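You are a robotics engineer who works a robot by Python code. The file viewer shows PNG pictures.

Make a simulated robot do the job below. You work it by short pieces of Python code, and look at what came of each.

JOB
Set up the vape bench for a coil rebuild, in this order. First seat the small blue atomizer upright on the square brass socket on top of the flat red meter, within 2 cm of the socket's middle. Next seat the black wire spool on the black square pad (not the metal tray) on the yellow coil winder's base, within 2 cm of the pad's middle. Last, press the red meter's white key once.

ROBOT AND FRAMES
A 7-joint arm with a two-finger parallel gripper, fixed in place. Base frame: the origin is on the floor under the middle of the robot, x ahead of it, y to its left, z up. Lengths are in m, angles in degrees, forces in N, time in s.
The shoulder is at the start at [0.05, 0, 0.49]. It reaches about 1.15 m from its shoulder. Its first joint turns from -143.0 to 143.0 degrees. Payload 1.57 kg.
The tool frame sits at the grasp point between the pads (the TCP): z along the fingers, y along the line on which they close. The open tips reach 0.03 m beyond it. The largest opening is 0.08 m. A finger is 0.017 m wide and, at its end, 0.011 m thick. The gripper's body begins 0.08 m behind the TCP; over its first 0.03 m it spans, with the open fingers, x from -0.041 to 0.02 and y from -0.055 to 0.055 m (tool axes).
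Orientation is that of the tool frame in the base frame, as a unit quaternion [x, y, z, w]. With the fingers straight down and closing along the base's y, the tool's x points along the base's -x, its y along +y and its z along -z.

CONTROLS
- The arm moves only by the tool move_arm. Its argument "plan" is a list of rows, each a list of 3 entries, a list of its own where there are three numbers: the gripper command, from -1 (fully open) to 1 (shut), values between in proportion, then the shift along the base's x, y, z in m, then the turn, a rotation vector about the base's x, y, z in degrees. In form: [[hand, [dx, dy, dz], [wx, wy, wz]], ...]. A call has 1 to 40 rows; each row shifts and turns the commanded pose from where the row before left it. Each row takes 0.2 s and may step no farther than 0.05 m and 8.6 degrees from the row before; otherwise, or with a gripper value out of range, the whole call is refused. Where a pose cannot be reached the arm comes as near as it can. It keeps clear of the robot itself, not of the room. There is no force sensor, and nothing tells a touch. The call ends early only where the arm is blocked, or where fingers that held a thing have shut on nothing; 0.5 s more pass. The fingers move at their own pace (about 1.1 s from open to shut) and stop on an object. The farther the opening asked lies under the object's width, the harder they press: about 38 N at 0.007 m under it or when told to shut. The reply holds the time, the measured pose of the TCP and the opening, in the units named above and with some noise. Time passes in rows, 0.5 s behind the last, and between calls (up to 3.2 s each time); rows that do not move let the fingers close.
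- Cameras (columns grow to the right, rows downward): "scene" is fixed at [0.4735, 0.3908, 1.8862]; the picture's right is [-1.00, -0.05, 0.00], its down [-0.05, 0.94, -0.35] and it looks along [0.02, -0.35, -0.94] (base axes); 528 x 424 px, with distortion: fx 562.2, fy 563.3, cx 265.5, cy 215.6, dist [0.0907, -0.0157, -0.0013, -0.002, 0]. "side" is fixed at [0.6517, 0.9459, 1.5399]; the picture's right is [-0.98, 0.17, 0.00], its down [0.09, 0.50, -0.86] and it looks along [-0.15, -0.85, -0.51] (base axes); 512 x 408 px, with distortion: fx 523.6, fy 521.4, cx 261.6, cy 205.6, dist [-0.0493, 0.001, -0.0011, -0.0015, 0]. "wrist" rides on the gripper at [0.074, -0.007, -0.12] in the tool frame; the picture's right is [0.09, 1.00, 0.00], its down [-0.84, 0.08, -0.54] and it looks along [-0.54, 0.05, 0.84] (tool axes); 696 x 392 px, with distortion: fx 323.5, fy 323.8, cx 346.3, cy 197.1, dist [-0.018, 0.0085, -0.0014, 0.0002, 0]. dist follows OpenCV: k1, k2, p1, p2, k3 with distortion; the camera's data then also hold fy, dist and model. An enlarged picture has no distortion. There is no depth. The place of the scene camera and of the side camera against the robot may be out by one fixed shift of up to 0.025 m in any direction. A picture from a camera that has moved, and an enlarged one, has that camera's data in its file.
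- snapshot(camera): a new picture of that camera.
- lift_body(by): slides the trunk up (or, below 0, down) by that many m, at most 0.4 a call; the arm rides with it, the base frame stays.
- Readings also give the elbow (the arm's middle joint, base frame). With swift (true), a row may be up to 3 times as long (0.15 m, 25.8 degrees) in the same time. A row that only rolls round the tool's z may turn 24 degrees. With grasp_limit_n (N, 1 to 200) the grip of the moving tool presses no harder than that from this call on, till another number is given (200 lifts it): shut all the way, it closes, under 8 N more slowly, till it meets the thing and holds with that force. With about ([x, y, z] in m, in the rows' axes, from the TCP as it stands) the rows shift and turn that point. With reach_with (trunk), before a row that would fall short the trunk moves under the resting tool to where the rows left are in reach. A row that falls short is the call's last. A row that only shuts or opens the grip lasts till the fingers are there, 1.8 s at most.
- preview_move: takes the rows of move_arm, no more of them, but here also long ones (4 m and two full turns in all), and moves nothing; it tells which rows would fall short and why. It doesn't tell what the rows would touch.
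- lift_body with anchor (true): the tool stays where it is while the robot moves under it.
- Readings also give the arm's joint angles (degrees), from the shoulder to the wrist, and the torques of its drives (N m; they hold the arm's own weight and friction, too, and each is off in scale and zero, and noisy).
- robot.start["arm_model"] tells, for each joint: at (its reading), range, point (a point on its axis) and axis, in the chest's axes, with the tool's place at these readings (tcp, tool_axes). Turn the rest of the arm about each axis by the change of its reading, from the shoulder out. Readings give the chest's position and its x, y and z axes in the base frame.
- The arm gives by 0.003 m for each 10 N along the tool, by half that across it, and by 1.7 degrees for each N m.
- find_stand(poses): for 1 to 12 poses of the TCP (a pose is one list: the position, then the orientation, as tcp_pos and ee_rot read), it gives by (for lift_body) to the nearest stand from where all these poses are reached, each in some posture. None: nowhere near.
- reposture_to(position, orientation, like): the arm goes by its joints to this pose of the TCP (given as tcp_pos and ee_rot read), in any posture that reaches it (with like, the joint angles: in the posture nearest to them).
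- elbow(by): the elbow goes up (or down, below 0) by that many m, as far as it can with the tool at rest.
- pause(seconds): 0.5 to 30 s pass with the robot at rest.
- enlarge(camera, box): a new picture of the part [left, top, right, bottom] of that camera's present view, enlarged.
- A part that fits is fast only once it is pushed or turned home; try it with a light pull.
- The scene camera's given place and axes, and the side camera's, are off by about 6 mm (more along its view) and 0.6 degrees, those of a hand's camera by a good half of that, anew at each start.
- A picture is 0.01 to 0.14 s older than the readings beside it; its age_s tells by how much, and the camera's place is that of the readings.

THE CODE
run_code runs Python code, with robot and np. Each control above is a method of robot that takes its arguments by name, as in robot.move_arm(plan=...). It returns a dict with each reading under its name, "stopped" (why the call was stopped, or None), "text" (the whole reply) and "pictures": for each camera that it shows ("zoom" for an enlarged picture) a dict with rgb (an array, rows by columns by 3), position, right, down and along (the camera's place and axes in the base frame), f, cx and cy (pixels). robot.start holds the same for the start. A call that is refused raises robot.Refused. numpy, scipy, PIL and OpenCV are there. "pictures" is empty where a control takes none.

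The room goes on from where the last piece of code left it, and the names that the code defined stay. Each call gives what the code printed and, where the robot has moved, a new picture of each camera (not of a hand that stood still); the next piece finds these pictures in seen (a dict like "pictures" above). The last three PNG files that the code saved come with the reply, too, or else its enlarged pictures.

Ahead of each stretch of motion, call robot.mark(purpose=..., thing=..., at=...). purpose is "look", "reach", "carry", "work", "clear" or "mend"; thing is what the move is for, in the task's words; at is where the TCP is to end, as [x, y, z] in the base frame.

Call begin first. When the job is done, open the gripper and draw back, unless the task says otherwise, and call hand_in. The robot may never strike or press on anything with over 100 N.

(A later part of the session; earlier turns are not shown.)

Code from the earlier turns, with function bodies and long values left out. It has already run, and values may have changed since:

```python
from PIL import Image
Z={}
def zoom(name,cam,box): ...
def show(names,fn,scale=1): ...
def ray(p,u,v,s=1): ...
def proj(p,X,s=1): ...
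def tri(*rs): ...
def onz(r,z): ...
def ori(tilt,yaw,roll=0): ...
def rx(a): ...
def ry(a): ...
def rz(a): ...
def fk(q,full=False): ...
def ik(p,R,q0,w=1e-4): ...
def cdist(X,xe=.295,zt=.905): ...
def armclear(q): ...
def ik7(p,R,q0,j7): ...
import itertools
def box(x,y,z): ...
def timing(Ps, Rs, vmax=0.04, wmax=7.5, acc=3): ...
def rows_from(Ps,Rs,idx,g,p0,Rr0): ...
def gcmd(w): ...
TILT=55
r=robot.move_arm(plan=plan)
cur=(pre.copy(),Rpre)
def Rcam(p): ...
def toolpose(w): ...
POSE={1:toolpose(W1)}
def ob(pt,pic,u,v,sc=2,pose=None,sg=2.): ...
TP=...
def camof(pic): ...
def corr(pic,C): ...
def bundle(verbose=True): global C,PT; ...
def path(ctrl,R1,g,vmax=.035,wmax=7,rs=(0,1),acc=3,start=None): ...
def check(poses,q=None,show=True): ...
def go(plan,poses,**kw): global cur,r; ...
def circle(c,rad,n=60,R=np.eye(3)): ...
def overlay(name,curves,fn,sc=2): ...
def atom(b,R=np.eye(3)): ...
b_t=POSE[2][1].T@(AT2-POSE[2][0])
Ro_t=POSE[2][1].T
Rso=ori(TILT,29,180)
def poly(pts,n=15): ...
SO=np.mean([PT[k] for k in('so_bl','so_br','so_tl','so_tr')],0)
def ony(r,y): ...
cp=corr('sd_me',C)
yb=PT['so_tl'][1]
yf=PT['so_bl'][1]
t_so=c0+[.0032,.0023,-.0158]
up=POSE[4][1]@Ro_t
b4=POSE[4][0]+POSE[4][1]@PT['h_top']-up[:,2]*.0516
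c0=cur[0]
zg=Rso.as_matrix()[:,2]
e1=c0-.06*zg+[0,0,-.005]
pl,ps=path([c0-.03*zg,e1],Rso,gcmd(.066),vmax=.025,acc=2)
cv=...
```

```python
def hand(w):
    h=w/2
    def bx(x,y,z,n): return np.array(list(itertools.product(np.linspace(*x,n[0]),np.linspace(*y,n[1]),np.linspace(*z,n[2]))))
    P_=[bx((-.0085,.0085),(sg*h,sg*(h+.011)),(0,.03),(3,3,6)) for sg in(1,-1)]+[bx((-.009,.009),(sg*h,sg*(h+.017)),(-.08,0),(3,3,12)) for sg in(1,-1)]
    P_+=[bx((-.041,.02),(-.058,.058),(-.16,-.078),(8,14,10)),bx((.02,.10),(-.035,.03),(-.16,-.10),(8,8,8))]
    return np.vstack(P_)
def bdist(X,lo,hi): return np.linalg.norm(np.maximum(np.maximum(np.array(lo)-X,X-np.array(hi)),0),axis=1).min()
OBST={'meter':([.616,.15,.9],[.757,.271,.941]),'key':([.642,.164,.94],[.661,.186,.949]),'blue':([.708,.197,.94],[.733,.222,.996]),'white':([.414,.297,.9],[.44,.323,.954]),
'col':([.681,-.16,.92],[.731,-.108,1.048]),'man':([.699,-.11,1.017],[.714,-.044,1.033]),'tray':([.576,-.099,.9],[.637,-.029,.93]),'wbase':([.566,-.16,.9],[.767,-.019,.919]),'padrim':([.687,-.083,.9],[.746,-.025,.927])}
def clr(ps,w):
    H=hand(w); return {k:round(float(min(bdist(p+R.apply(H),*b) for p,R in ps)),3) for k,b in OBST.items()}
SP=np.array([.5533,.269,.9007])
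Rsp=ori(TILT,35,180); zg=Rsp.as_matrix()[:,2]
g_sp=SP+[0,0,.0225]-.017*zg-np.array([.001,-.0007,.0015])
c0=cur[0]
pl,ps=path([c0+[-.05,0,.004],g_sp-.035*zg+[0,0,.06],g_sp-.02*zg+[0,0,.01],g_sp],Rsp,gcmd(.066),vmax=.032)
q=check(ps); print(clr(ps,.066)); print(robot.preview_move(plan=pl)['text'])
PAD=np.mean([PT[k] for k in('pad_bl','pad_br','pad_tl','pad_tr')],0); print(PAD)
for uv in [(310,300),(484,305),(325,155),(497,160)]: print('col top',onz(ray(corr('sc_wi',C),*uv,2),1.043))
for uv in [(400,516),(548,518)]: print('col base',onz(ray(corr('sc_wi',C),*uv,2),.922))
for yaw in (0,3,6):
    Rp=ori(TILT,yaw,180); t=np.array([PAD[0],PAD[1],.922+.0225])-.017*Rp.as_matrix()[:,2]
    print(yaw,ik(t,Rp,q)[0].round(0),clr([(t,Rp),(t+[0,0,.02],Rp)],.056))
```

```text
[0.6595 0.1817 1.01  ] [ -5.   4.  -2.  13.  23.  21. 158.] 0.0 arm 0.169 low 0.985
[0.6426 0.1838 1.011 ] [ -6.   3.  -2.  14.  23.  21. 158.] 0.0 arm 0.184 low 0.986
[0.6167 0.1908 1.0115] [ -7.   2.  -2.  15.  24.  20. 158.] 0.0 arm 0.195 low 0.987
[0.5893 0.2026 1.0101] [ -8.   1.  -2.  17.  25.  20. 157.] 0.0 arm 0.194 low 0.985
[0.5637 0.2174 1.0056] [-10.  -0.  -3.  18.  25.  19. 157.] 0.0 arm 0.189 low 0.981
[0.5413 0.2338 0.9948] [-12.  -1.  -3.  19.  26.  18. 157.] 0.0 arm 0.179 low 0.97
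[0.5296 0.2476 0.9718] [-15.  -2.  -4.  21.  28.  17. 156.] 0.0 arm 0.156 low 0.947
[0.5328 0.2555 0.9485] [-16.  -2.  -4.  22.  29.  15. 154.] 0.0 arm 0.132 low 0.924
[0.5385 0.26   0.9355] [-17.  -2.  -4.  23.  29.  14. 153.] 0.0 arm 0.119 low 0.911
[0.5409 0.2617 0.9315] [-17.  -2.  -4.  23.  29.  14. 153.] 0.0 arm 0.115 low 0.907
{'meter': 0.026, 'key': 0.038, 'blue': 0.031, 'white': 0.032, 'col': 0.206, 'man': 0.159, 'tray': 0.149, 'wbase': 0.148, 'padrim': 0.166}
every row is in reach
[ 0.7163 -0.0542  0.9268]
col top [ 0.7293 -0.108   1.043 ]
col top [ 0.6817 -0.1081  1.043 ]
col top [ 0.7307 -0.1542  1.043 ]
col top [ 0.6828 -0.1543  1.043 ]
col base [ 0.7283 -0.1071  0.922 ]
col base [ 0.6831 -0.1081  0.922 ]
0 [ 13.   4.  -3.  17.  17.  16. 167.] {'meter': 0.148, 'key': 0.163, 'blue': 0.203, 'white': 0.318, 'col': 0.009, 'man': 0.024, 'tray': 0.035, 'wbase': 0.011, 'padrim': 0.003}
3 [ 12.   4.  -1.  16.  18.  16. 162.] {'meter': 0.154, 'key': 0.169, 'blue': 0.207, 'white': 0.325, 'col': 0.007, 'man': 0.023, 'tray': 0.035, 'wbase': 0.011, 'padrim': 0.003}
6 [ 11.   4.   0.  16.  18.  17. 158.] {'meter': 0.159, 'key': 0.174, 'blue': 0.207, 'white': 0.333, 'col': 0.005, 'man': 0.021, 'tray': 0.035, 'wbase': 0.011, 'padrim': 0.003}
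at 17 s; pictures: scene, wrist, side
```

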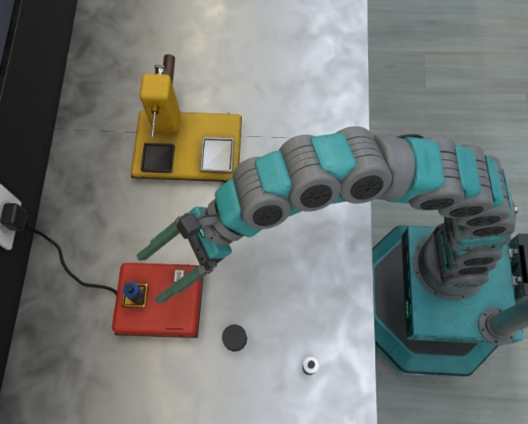

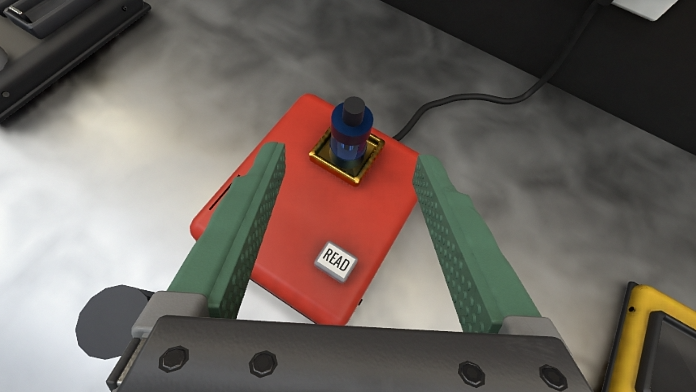

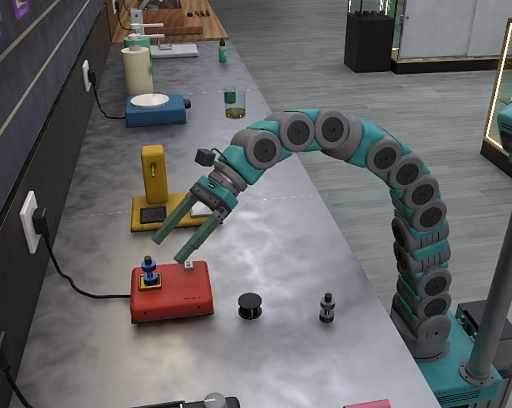

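```python
g_sp=g_sp+[0,0,.0007]
pl,ps=path([c0+[-.05,0,.004],g_sp-.035*zg+[0,0,.06],g_sp-.02*zg+[0,0,.01],g_sp],Rsp,gcmd(.066),vmax=.03)
robot.mark(purpose='reach',thing='black wire spool',at=[float(x) for x in g_sp])
go(pl,ps)
zoom('sc_sp6','scene',[202,311,268,364]); zoom('sd_sp6','side',[218,281,282,332]); zoom('w6_f','wrist',[210,90,490,248])
POSE[6]=toolpose(Z['w6_f']); print(POSE[6][0])
def spool(b,R=np.eye(3)): return [circle(b,.0215,R=R),circle(b+R[:,2]*.026,.0215,R=R)]
def tips(po,w): return [POSE[po][0]+poly([np.array([x,sg*w/2,z]) for x,z in[(.0083,.03),(-.0083,.03),(-.0083,0),(.0083,0)]],8)@POSE[po][1].T for sg in(1,-1)]
cv=spool(SP)+tips(6,r['grip_width']+.001)
overlay('sc_sp6',cv,'a.png');overlay('sd_sp6',cv,'b.png');overlay('w6_f',cv,'c.png')
print(POSE[6][1].T@(SP+[0,0,.0245]-POSE[6][0]))
```

```text
clock: 19.7
tcp_pos: [0.542, 0.2614, 0.9341]
ee_rot: [0.846, 0.267, 0.44, -0.137]
grip_width: 0.0663
joint angles: [-18.0, -1.7, -3.0, 22.8, 26.8, 14.0, 154.3]
joint torques: [-0.56, -9.8, 1.06, -5.19, 0.72, -0.61, 0.08]
elbow: [0.1464, 0.0572, 1.0857]
joints allow a turn about the tool's z of: [20.0, -360.0]
trunk travel left (down, up): [-0.21, 0.0]
chest position: [0.0008, -0.0006, 0.5748]
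chest axes: [[1.0, 0.0, -0.0006], [0.0, 1.0, -0.0016], [0.0006, 0.0016, 1.0]]
err [ 0.0011 -0.0003  0.0019]
[0.5422 0.2597 0.9342]
[ 0.001  -0.0013  0.017 ]
at 20 s; pictures: scene, wrist, side, a.png, b.png, c.png
```

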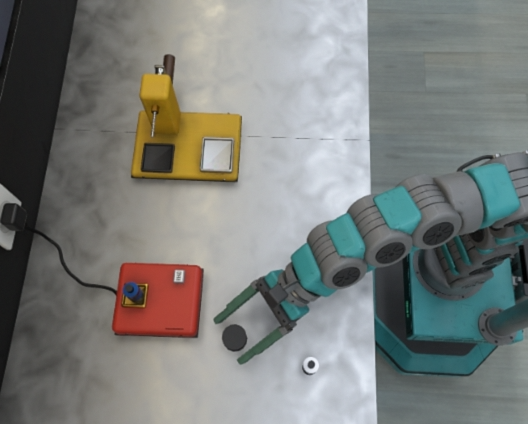

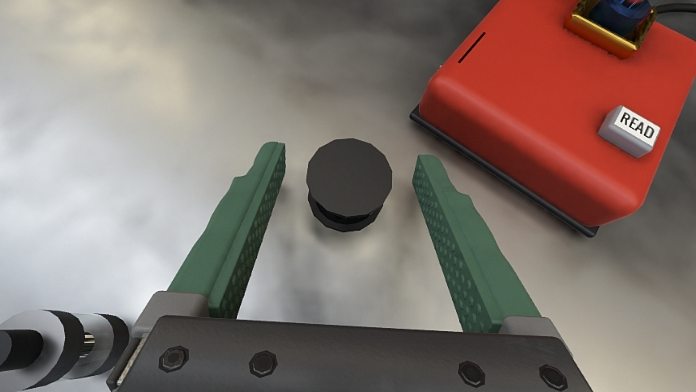

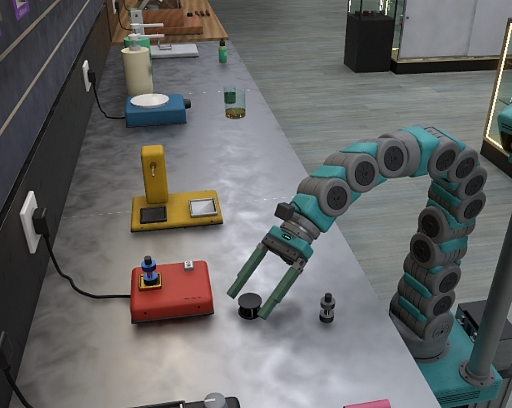

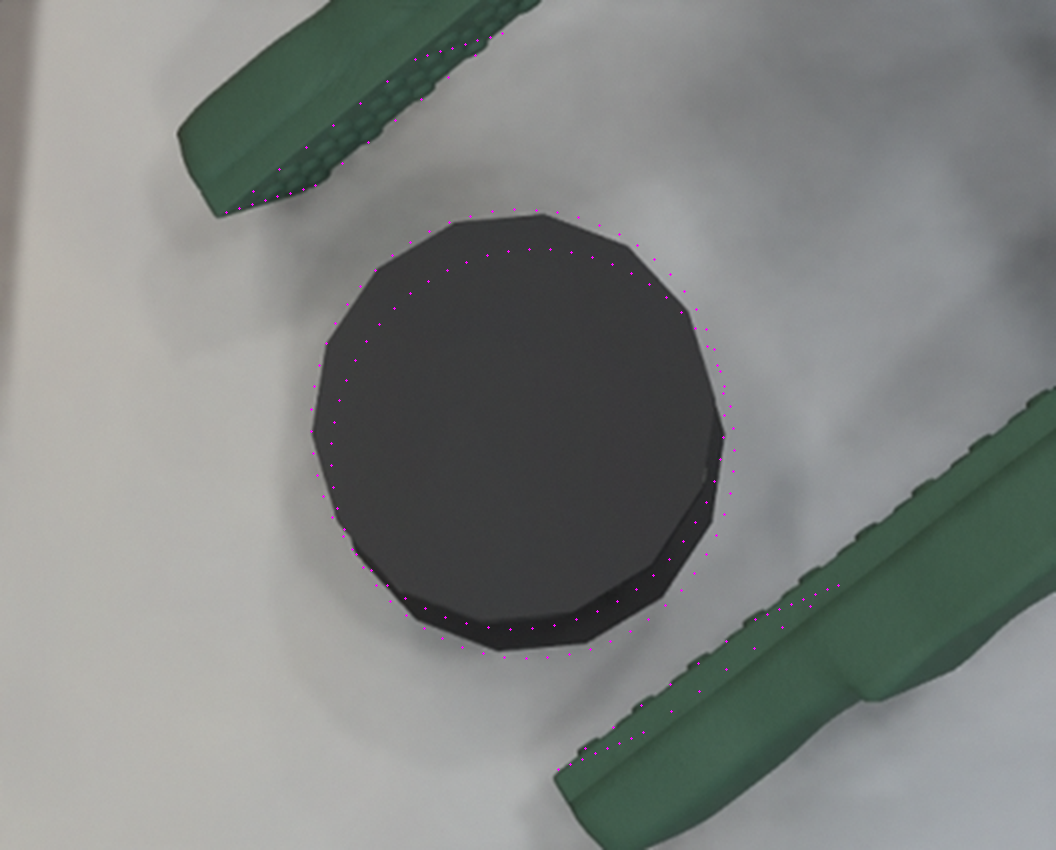

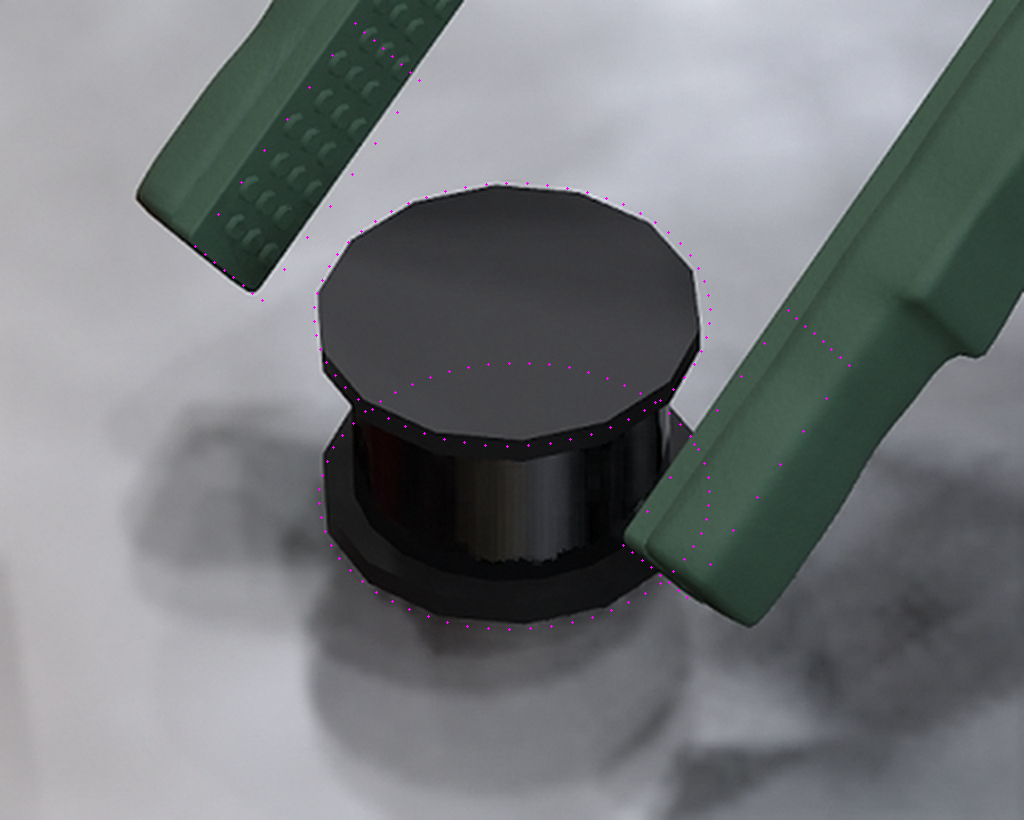

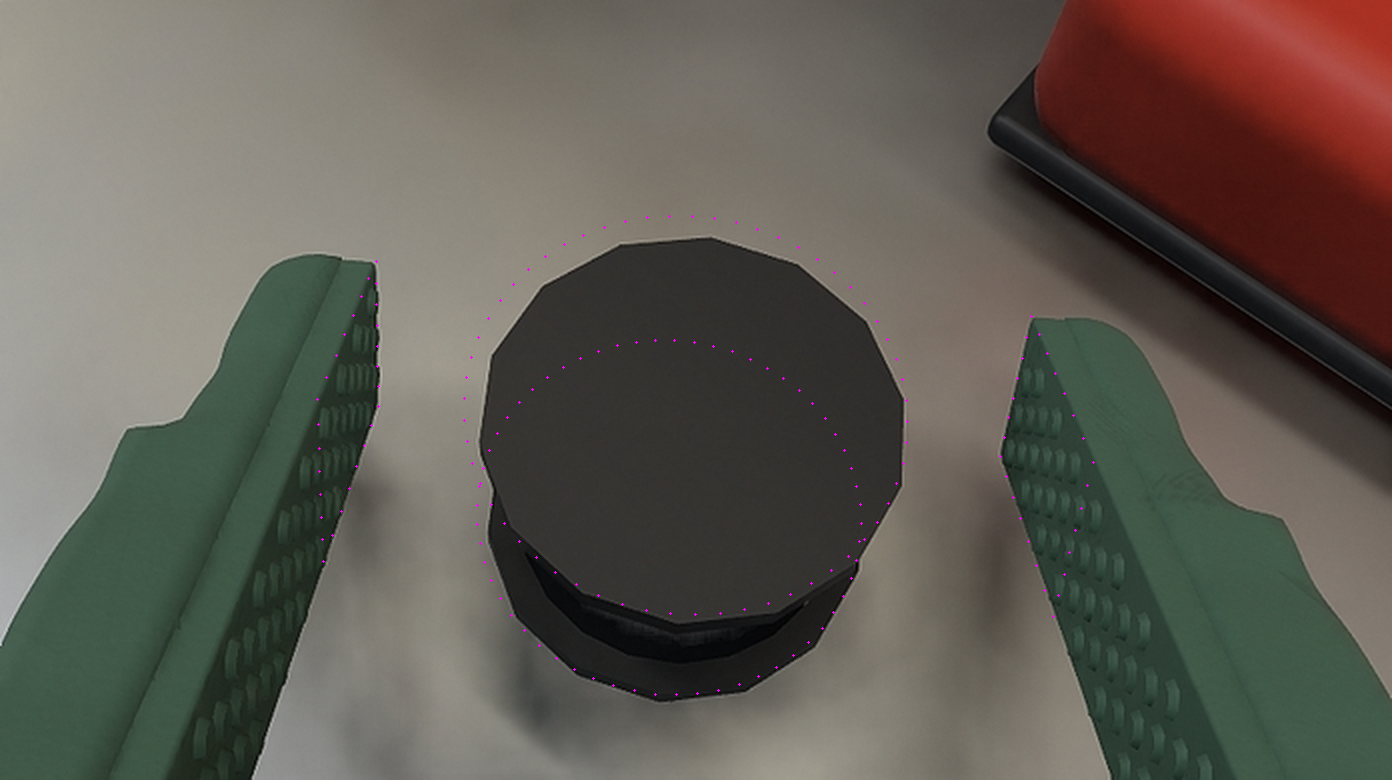

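```python
r=robot.move_arm(plan=[[1,[0,0,0],[0,0,0]]],grasp_limit_n=20); print(r['text'])
zoom('sc_sp7','scene',[202,311,268,364]); zoom('sd_sp7','side',[218,281,282,332]); zoom('w7_f','wrist',[210,90,490,248])
POSE[7]=toolpose(Z['w7_f']); print(POSE[7][0])
def spool(b,R=np.eye(3)): return [circle(b,.021,R=R),circle(b+R[:,2]*.026,.021,R=R)]
s_t=POSE[7][1].T@(SP-POSE[7][0]); s_t[1]=0; Rs_t=POSE[7][1].T; print(s_t)
cv=spool(POSE[7][0]+POSE[7][1]@s_t)+tips(7,r['grip_width']+.001)
overlay('sc_sp7',cv,'a.png');overlay('sd_sp7',cv,'b.png');overlay('w7_f',cv,'c.png')
Rpad=ori(TILT,1,180)
h_pad=np.array([PAD[0],PAD[1],.935])-Rpad.apply(s_t)-np.array([.0005,0,.002])
c0=cur[0]
pl,ps=path([c0+[0,0,.045],c0+[0,-.06,.075],[.57,.03,1.005],h_pad+[-.07,.004,.03],h_pad+[-.012,0,.014],h_pad],Rpad,1,vmax=.036,rs=(0.03,.9))
q=check(ps); print(clr(ps,.042)); print(robot.preview_move(plan=pl)['text'])
```

```text
clock: 21.5
tcp_pos: [0.5408, 0.2606, 0.9348]
ee_rot: [0.847, 0.266, 0.44, -0.138]
grip_width: 0.0406
joint angles: [-18.0, -1.7, -3.0, 22.8, 26.9, 14.1, 154.3]
joint torques: [-0.34, -8.44, 1.37, -4.11, 0.65, -0.19, -0.03]
elbow: [0.1464, 0.0572, 1.0857]
joints allow a turn about the tool's z of: [20.0, -360.0]
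trunk travel left (down, up): [-0.21, 0.0]
chest position: [0.0008, -0.0006, 0.5748]
chest axes: [[1.0, 0.0, -0.0004], [0.0, 1.0, -0.0016], [0.0004, 0.0016, 1.0]]
[0.5416 0.2606 0.9357]
[-0.0204  0.      0.0319]
[0.5409 0.2613 0.9408] [-18.  -2.  -3.  22.  27.  14. 155.] 0.0 arm 0.125 low 0.916
[0.541  0.2564 0.9604] [-17.  -2.  -3.  21.  26.  16. 156.] 0.0 arm 0.144 low 0.936
[0.5418 0.2354 0.984 ] [-14.  -2.  -3.  20.  25.  17. 157.] 0.0 arm 0.168 low 0.959
[0.5443 0.2018 0.9967] [-11.  -2.  -2.  20.  23.  18. 158.] 0.0 arm 0.181 low 0.972
[0.5484 0.1669 1.0021] [ -8.  -2.  -2.  20.  22.  19. 158.] 0.0 arm 0.186 low 0.977
[0.5539 0.1313 1.0045] [ -4.  -2.  -2.  20.  21.  19. 160.] 0.0 arm 0.188 low 0.98
[0.5609 0.0962 1.0052] [ -1.  -2.  -2.  20.  20.  19. 161.] 0.0 arm 0.189 low 0.981
[0.57   0.0615 1.0047] [  2.  -2.  -2.  20.  18.  18. 163.] 0.0 arm 0.189 low 0.98
[0.5823 0.0278 1.0035] [  6.  -2.  -2.  19.  17.  18. 164.] 0.0 arm 0.187 low 0.979
[ 0.5997 -0.0037  1.0013] [  8.  -1.  -2.  19.  16.  18. 165.] 0.0 arm 0.185 low 0.977
[ 0.6237 -0.0298  0.9975] [ 11.   0.  -2.  18.  16.  18. 166.] 0.0 arm 0.181 low 0.973
[ 0.6545 -0.0467  0.9907] [ 12.   2.  -2.  17.  15.  18. 167.] 0.0 arm 0.175 low 0.966
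[ 0.6819 -0.0531  0.9813] [ 12.   3.  -2.  16.  15.  18. 167.] 0.0 arm 0.165 low 0.957
[ 0.6972 -0.0544  0.972 ] [ 12.   4.  -2.  16.  15.  17. 167.] 0.0 arm 0.156 low 0.947
[ 0.7014 -0.0545  0.968 ] [ 12.   4.  -2.  16.  15.  17. 166.] 0.0 arm 0.152 low 0.943
{'meter': 0.033, 'key': 0.067, 'blue': 0.122, 'white': 0.035, 'col': 0.015, 'man': 0.029, 'tray': 0.044, 'wbase': 0.025, 'padrim': 0.017}
every row is in reach
at 22 s; pictures: scene, wrist, side, a.png, b.png, c.png
```

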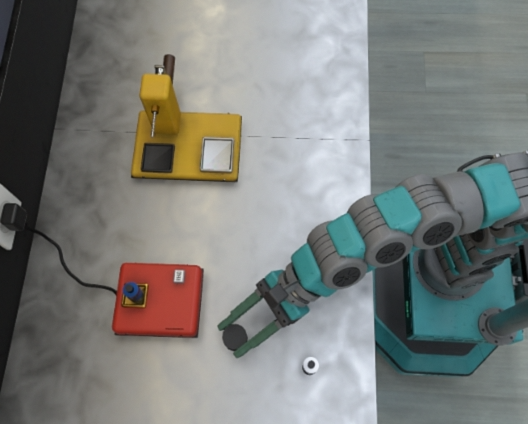

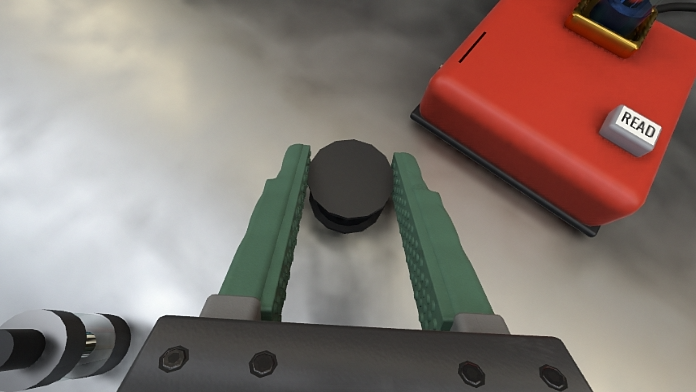

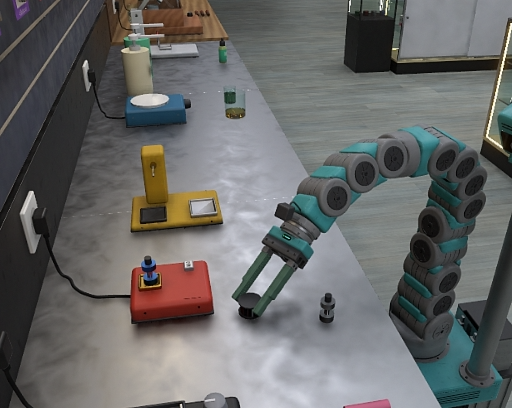

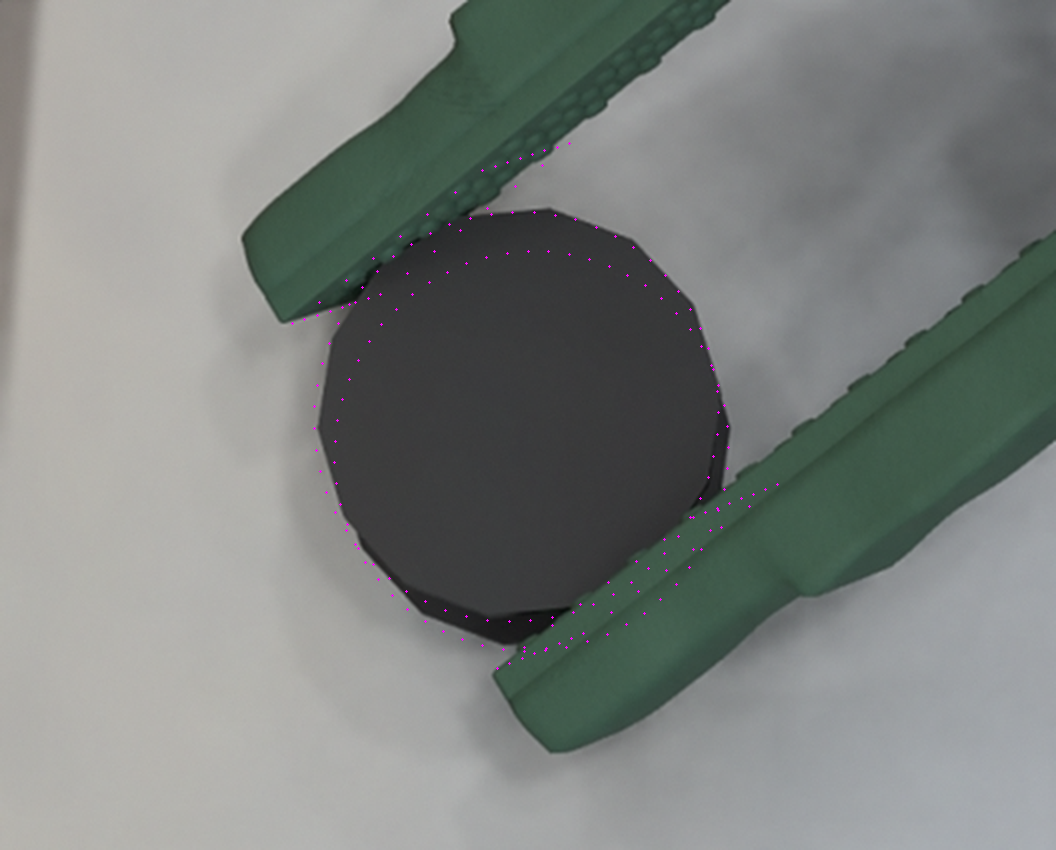

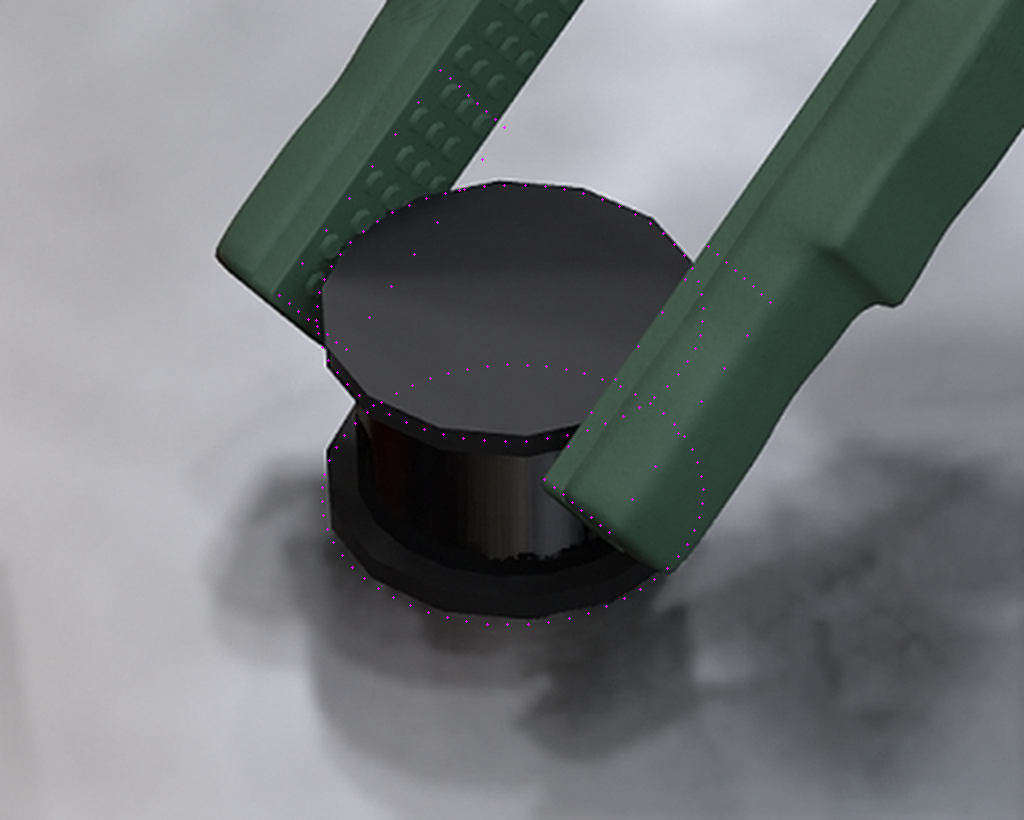

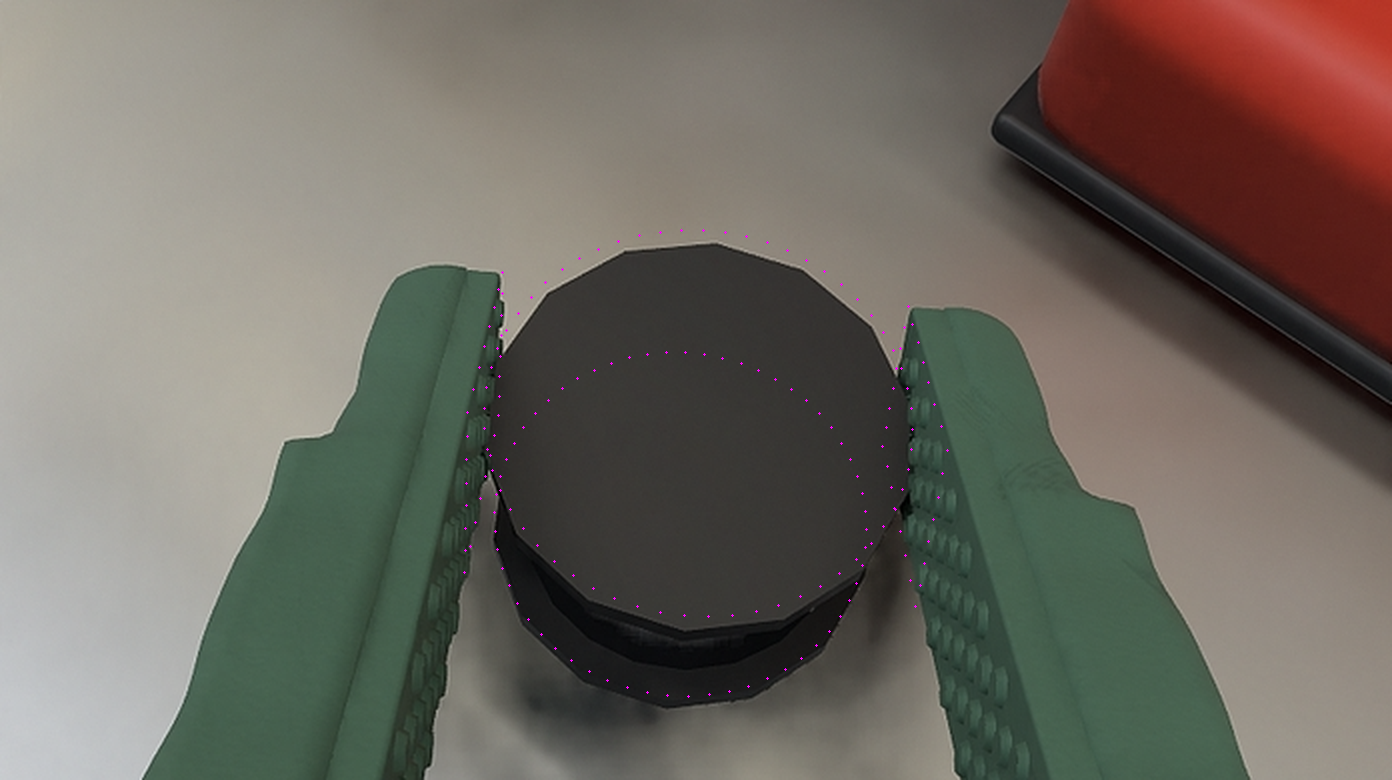

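```python
h_pad=h_pad+[.001,0,0]
pl,ps=path([c0+[0,0,.045],c0+[0,-.06,.075],[.57,.03,1.005],h_pad+[-.07,.004,.03],h_pad+[-.012,0,.014],h_pad],Rpad,1,vmax=.034,rs=(0.03,.9))
robot.mark(purpose='carry',thing='black wire spool to the black square pad',at=[float(x) for x in h_pad-[0,0,.013]])
go(pl,ps)
zoom('sc_p8','scene',[124,128,190,181]); zoom('sd_p8','side',[121,183,185,234]); zoom('w8_f','wrist',[160,90,580,327])
POSE[8]=toolpose(Z['w8_f']); print(POSE[8][0])
b8=POSE[8][0]+POSE[8][1]@s_t; up=POSE[8][1]@Rs_t; print(b8,up[:,2])
padpoly=lambda:[poly([PT[k] for k in('pad_bl','pad_br','pad_tr','pad_tl')]),circle(PT['wi_s1'],.001,8),circle(PT['man_tip'],.001,8)]
cv=spool(b8,up)+padpoly()
overlay('sc_p8',cv,'a.png');overlay('sd_p8',cv,'b.png');overlay('w8_f',cv,'c.png')
```

```text
clock: 25.1
tcp_pos: [0.7033, -0.0561, 0.9693]
ee_rot: [0.887, 0.006, 0.462, -0.004]
grip_width: 0.0406
joint angles: [15.0, 4.2, -3.5, 15.3, 20.2, 17.4, 164.9]
joint torques: [-0.11, -14.64, 2.04, -6.1, 0.53, -0.83, 0.02]
elbow: [0.26, -0.0209, 1.0843]
joints allow a turn about the tool's z of: [10.0, -360.0]
trunk travel left (down, up): [-0.21, 0.0]
chest position: [0.0008, 0.0004, 0.5741]
chest axes: [[1.0, 0.0, -0.0015], [0.0, 1.0, -0.0007], [0.0015, 0.0007, 1.0]]
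err [ 0.0009 -0.0016  0.0013]
[ 0.7036 -0.0555  0.9704]
[ 0.718  -0.0553  0.9355] [ 0.0003 -0.0013  1.    ]
at 25 s; pictures: scene, wrist, side, a.png, b.png, c.png
```

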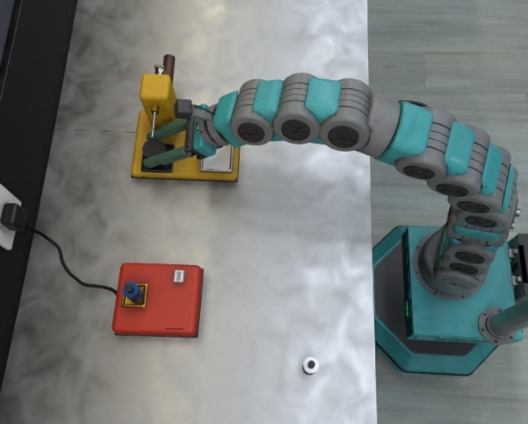

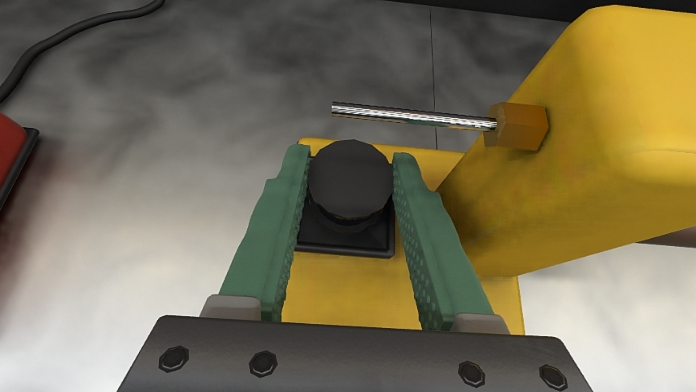

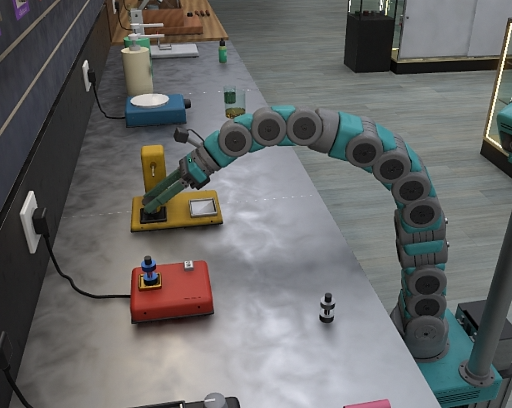

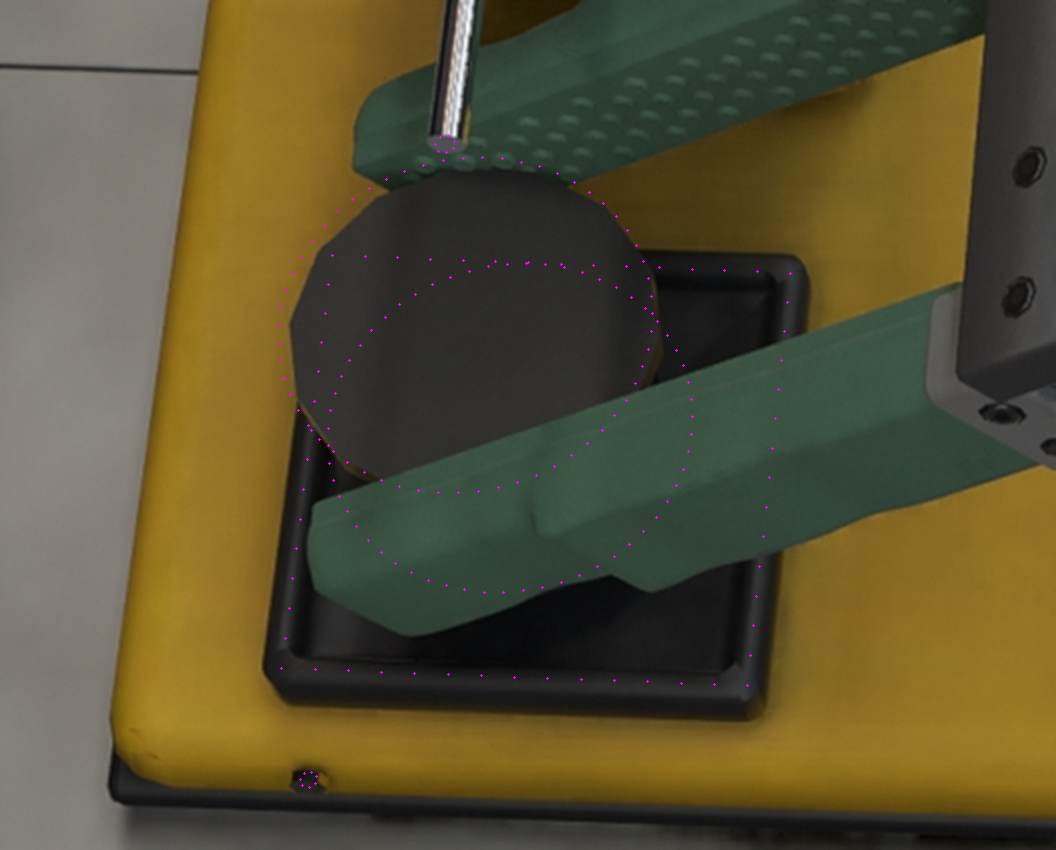

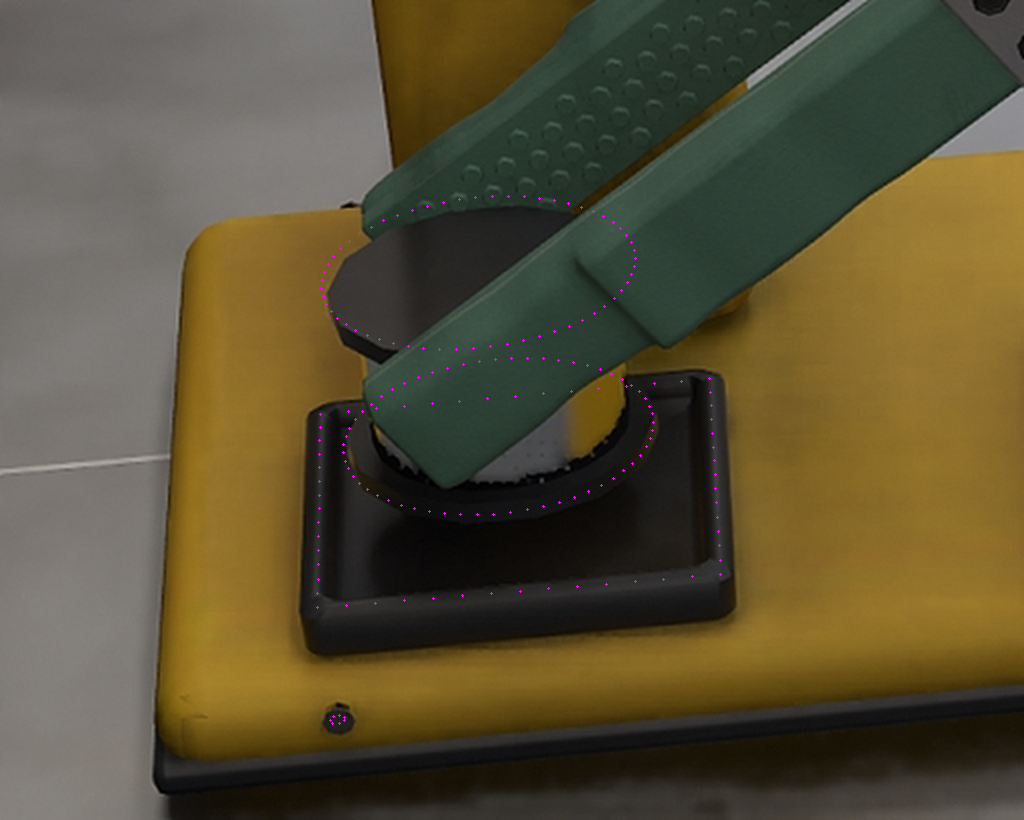

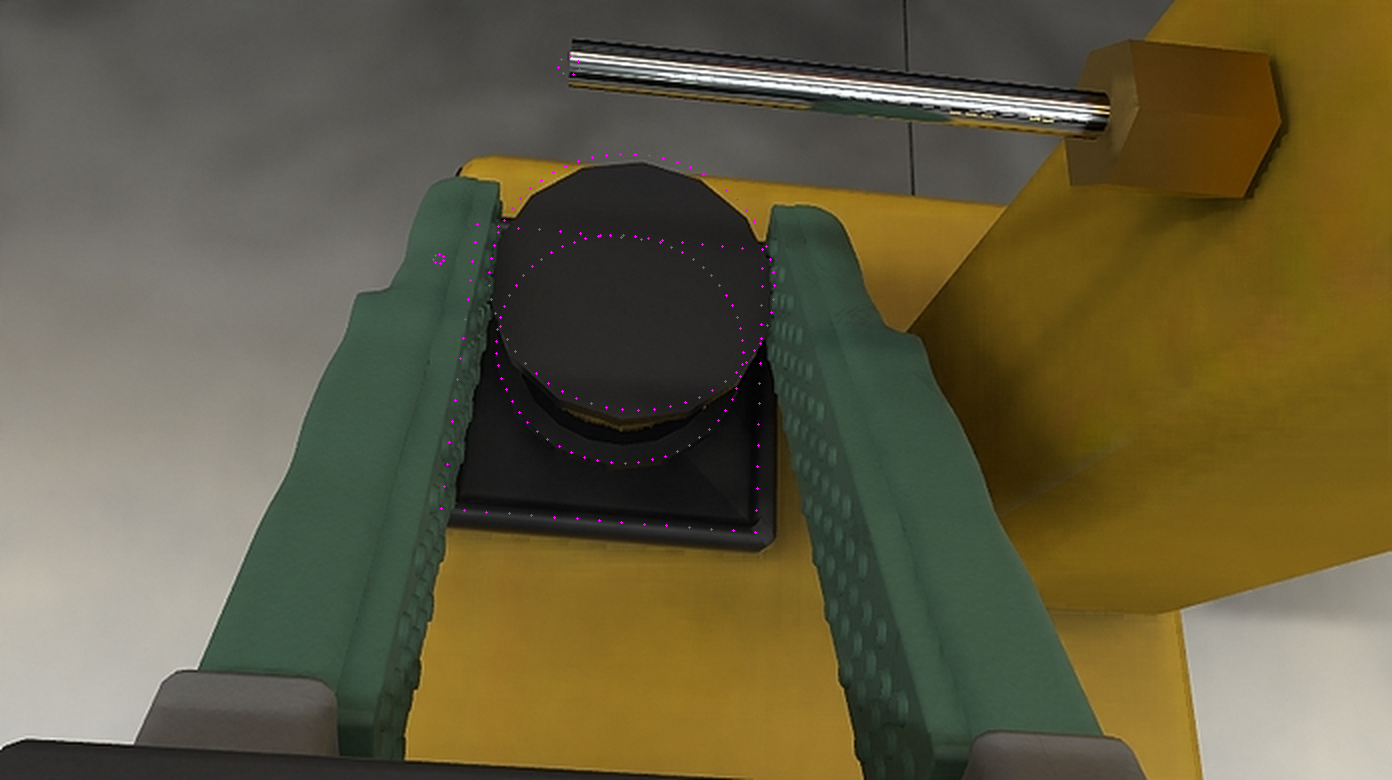

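```python
c0=cur[0]; t_pad=c0+[-.001,0,-.0126]
pl,ps=path([c0+[-.001,0,-.005],t_pad],Rpad,1,vmax=.006,acc=2)
go(pl,ps)
zoom('sc_p9','scene',[124,128,190,181]); zoom('sd_p9','side',[121,183,185,234]); zoom('w9_f','wrist',[160,90,580,327])
POSE[9]=toolpose(Z['w9_f']); print(POSE[9][0])
b9=POSE[9][0]+POSE[9][1]@s_t; up=POSE[9][1]@Rs_t; print(b9,up[:,2])
cv=spool(b9,up)+padpoly()
overlay('sc_p9',cv,'a.png');overlay('sd_p9',cv,'b.png');overlay('w9_f',cv,'c.png')
```

```text
clock: 26.3
tcp_pos: [0.7023, -0.055, 0.9583]
ee_rot: [0.887, 0.006, 0.462, -0.004]
grip_width: 0.0406
joint angles: [14.5, 3.9, -3.3, 16.3, 20.4, 16.4, 163.9]
joint torques: [0.02, -5.74, 0.83, 3.93, 0.3, 2.53, 0.06]
elbow: [0.2545, -0.0183, 1.0792]
joints allow a turn about the tool's z of: [10.0, -360.0]
trunk travel left (down, up): [-0.21, 0.0]
chest position: [0.0005, 0.0005, 0.5742]
chest axes: [[1.0, 0.0, -0.001], [0.0, 1.0, -0.0008], [0.001, 0.0008, 1.0]]
err [ 0.0009 -0.0005  0.0029]
[ 0.7025 -0.0559  0.959 ]
[ 0.717  -0.0557  0.9241] [-0.0046 -0.0016  1.    ]
at 26 s; pictures: scene, wrist, side, a.png, b.png, c.png
```

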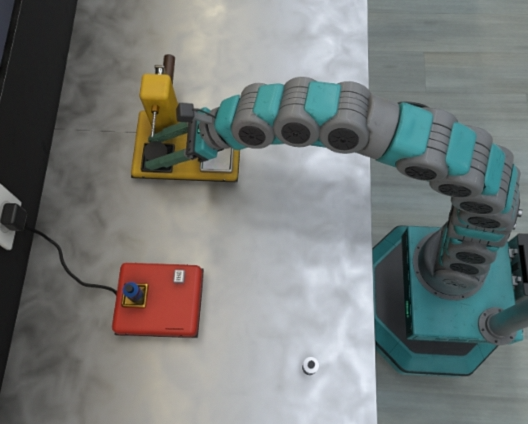

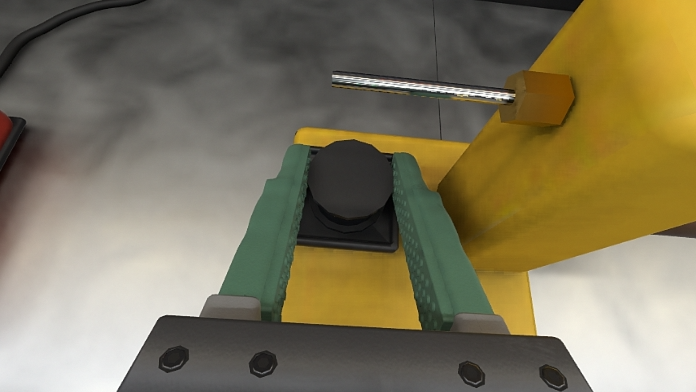

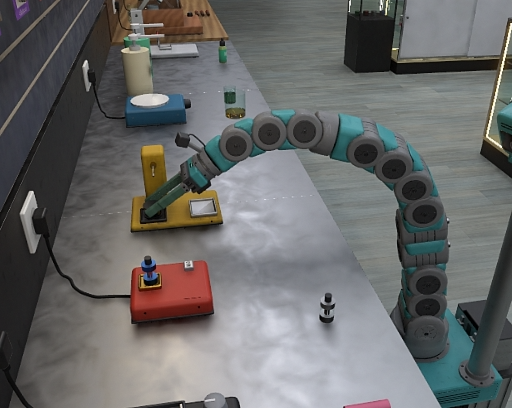

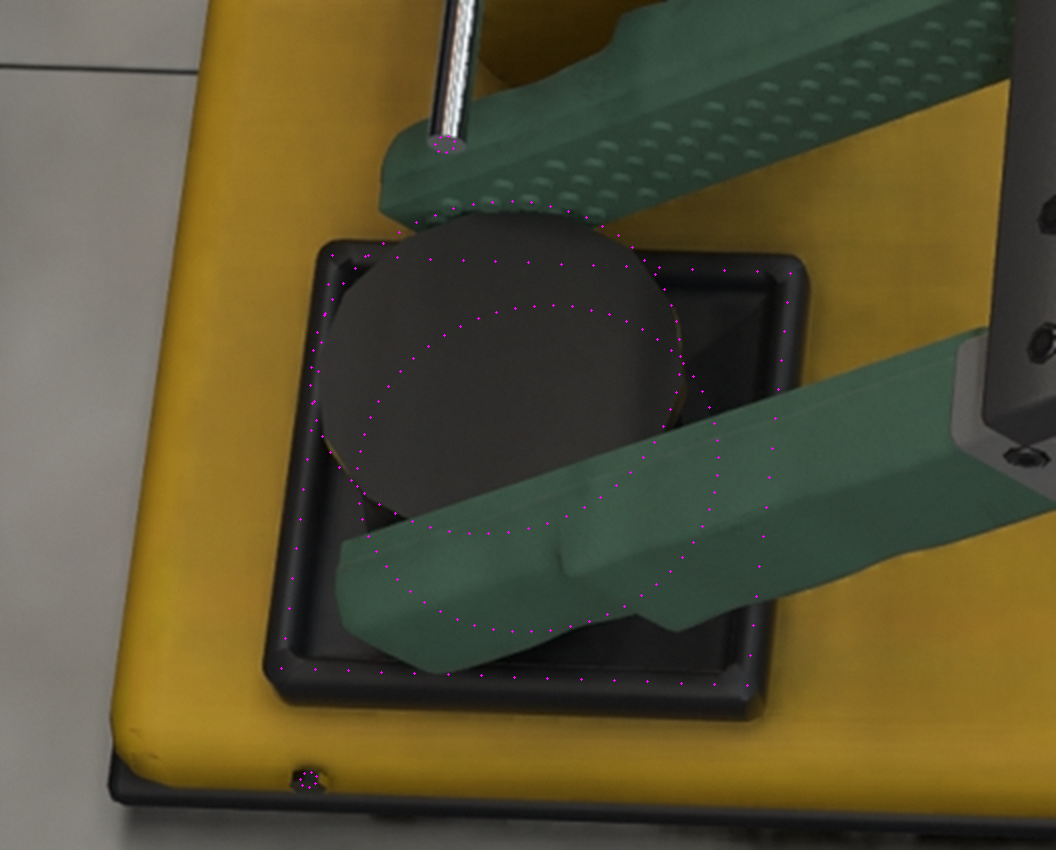

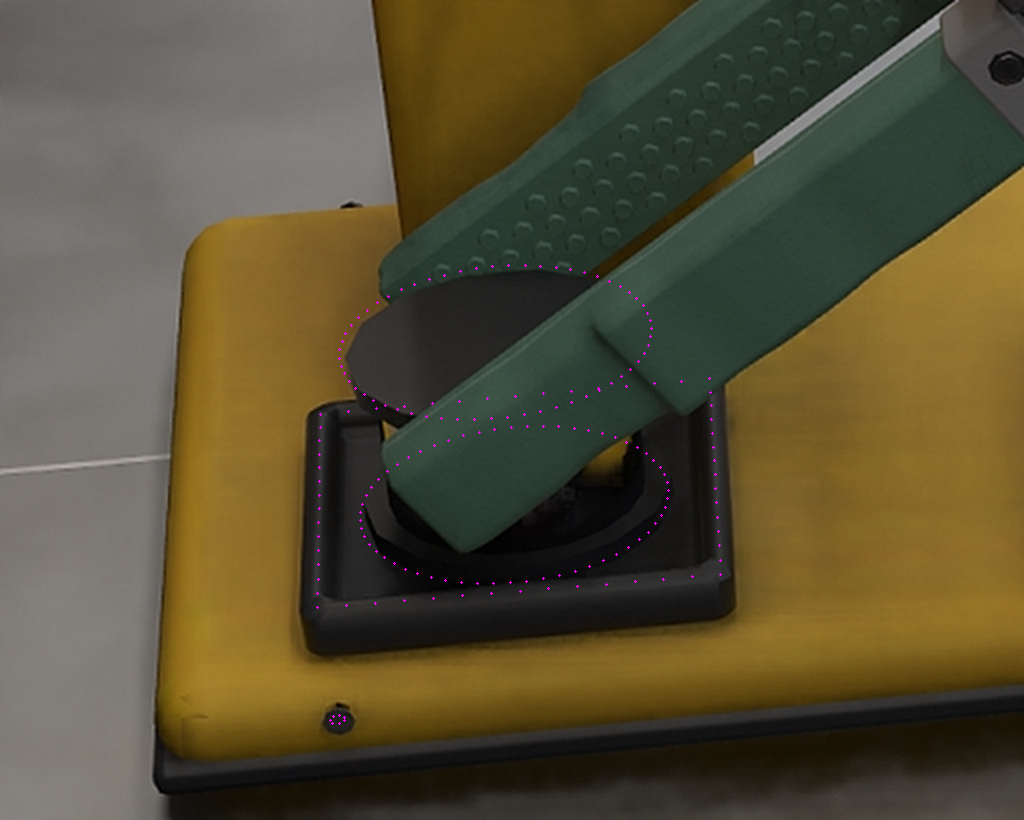

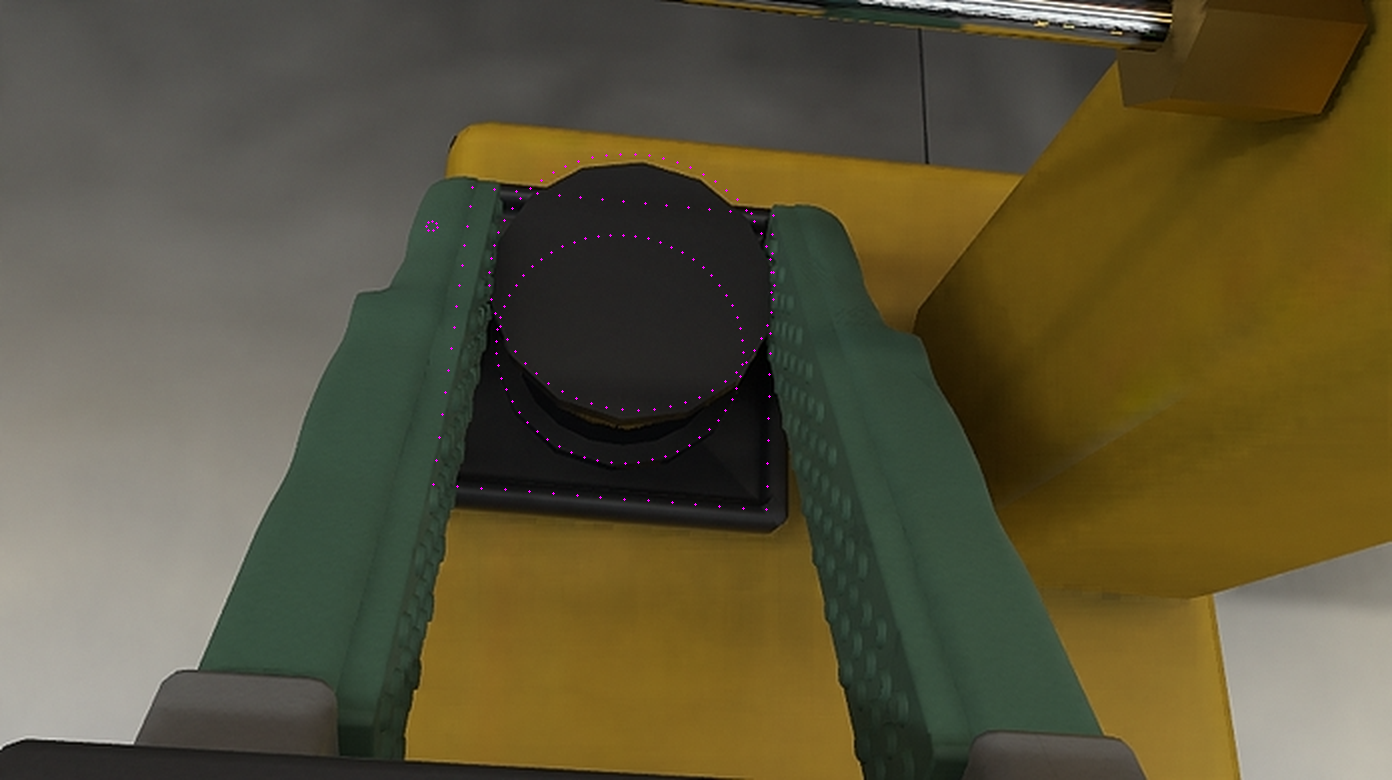

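```python
c0=cur[0]; zg=Rpad.as_matrix()[:,2]
e2=c0-.07*zg+[0,.002,0]
pl,ps=path([c0-.04*zg,e2],Rpad,gcmd(.052),vmax=.025,acc=2)
print(clr([cur]+ps,.053))
robot.mark(purpose='clear',thing='black wire spool',at=[float(x) for x in e2])
go([[gcmd(.052),[0,0,0],[0,0,0]]]+pl,ps)
zoom('sc_p10','scene',[124,128,190,181]); zoom('sd_p10','side',[121,183,185,234]); zoom('w10_f','wrist',[160,40,580,277])
show(['sc_p10'],'a.png',2);show(['sd_p10'],'b.png',2);show(['w10_f'],'c.png',2)
```

```text
{'meter': 0.15, 'key': 0.166, 'blue': 0.204, 'white': 0.315, 'col': 0.01, 'man': 0.04, 'tray': 0.037, 'wbase': 0.012, 'padrim': 0.004}
clock: 28.6
tcp_pos: [0.6448, -0.0547, 0.9977]
ee_rot: [0.886, 0.007, 0.463, -0.004]
grip_width: 0.0519
joint angles: [15.5, 1.4, -3.0, 16.8, 20.3, 18.3, 163.7]
joint torques: [-0.77, -9.65, 1.76, -5.01, 0.64, -0.7, 0.05]
elbow: [0.2026, -0.0103, 1.0979]
joints allow a turn about the tool's z of: [10.0, -360.0]
trunk travel left (down, up): [-0.21, 0.0]
chest position: [0.0004, 0.0005, 0.5741]
chest axes: [[1.0, 0.0, -0.001], [0.0, 1.0, -0.0008], [0.001, 0.0008, 1.0]]
err [ 0.0007 -0.0012  0.0022]
at 29 s; pictures: scene, wrist, side, a.png, b.png, c.png
```

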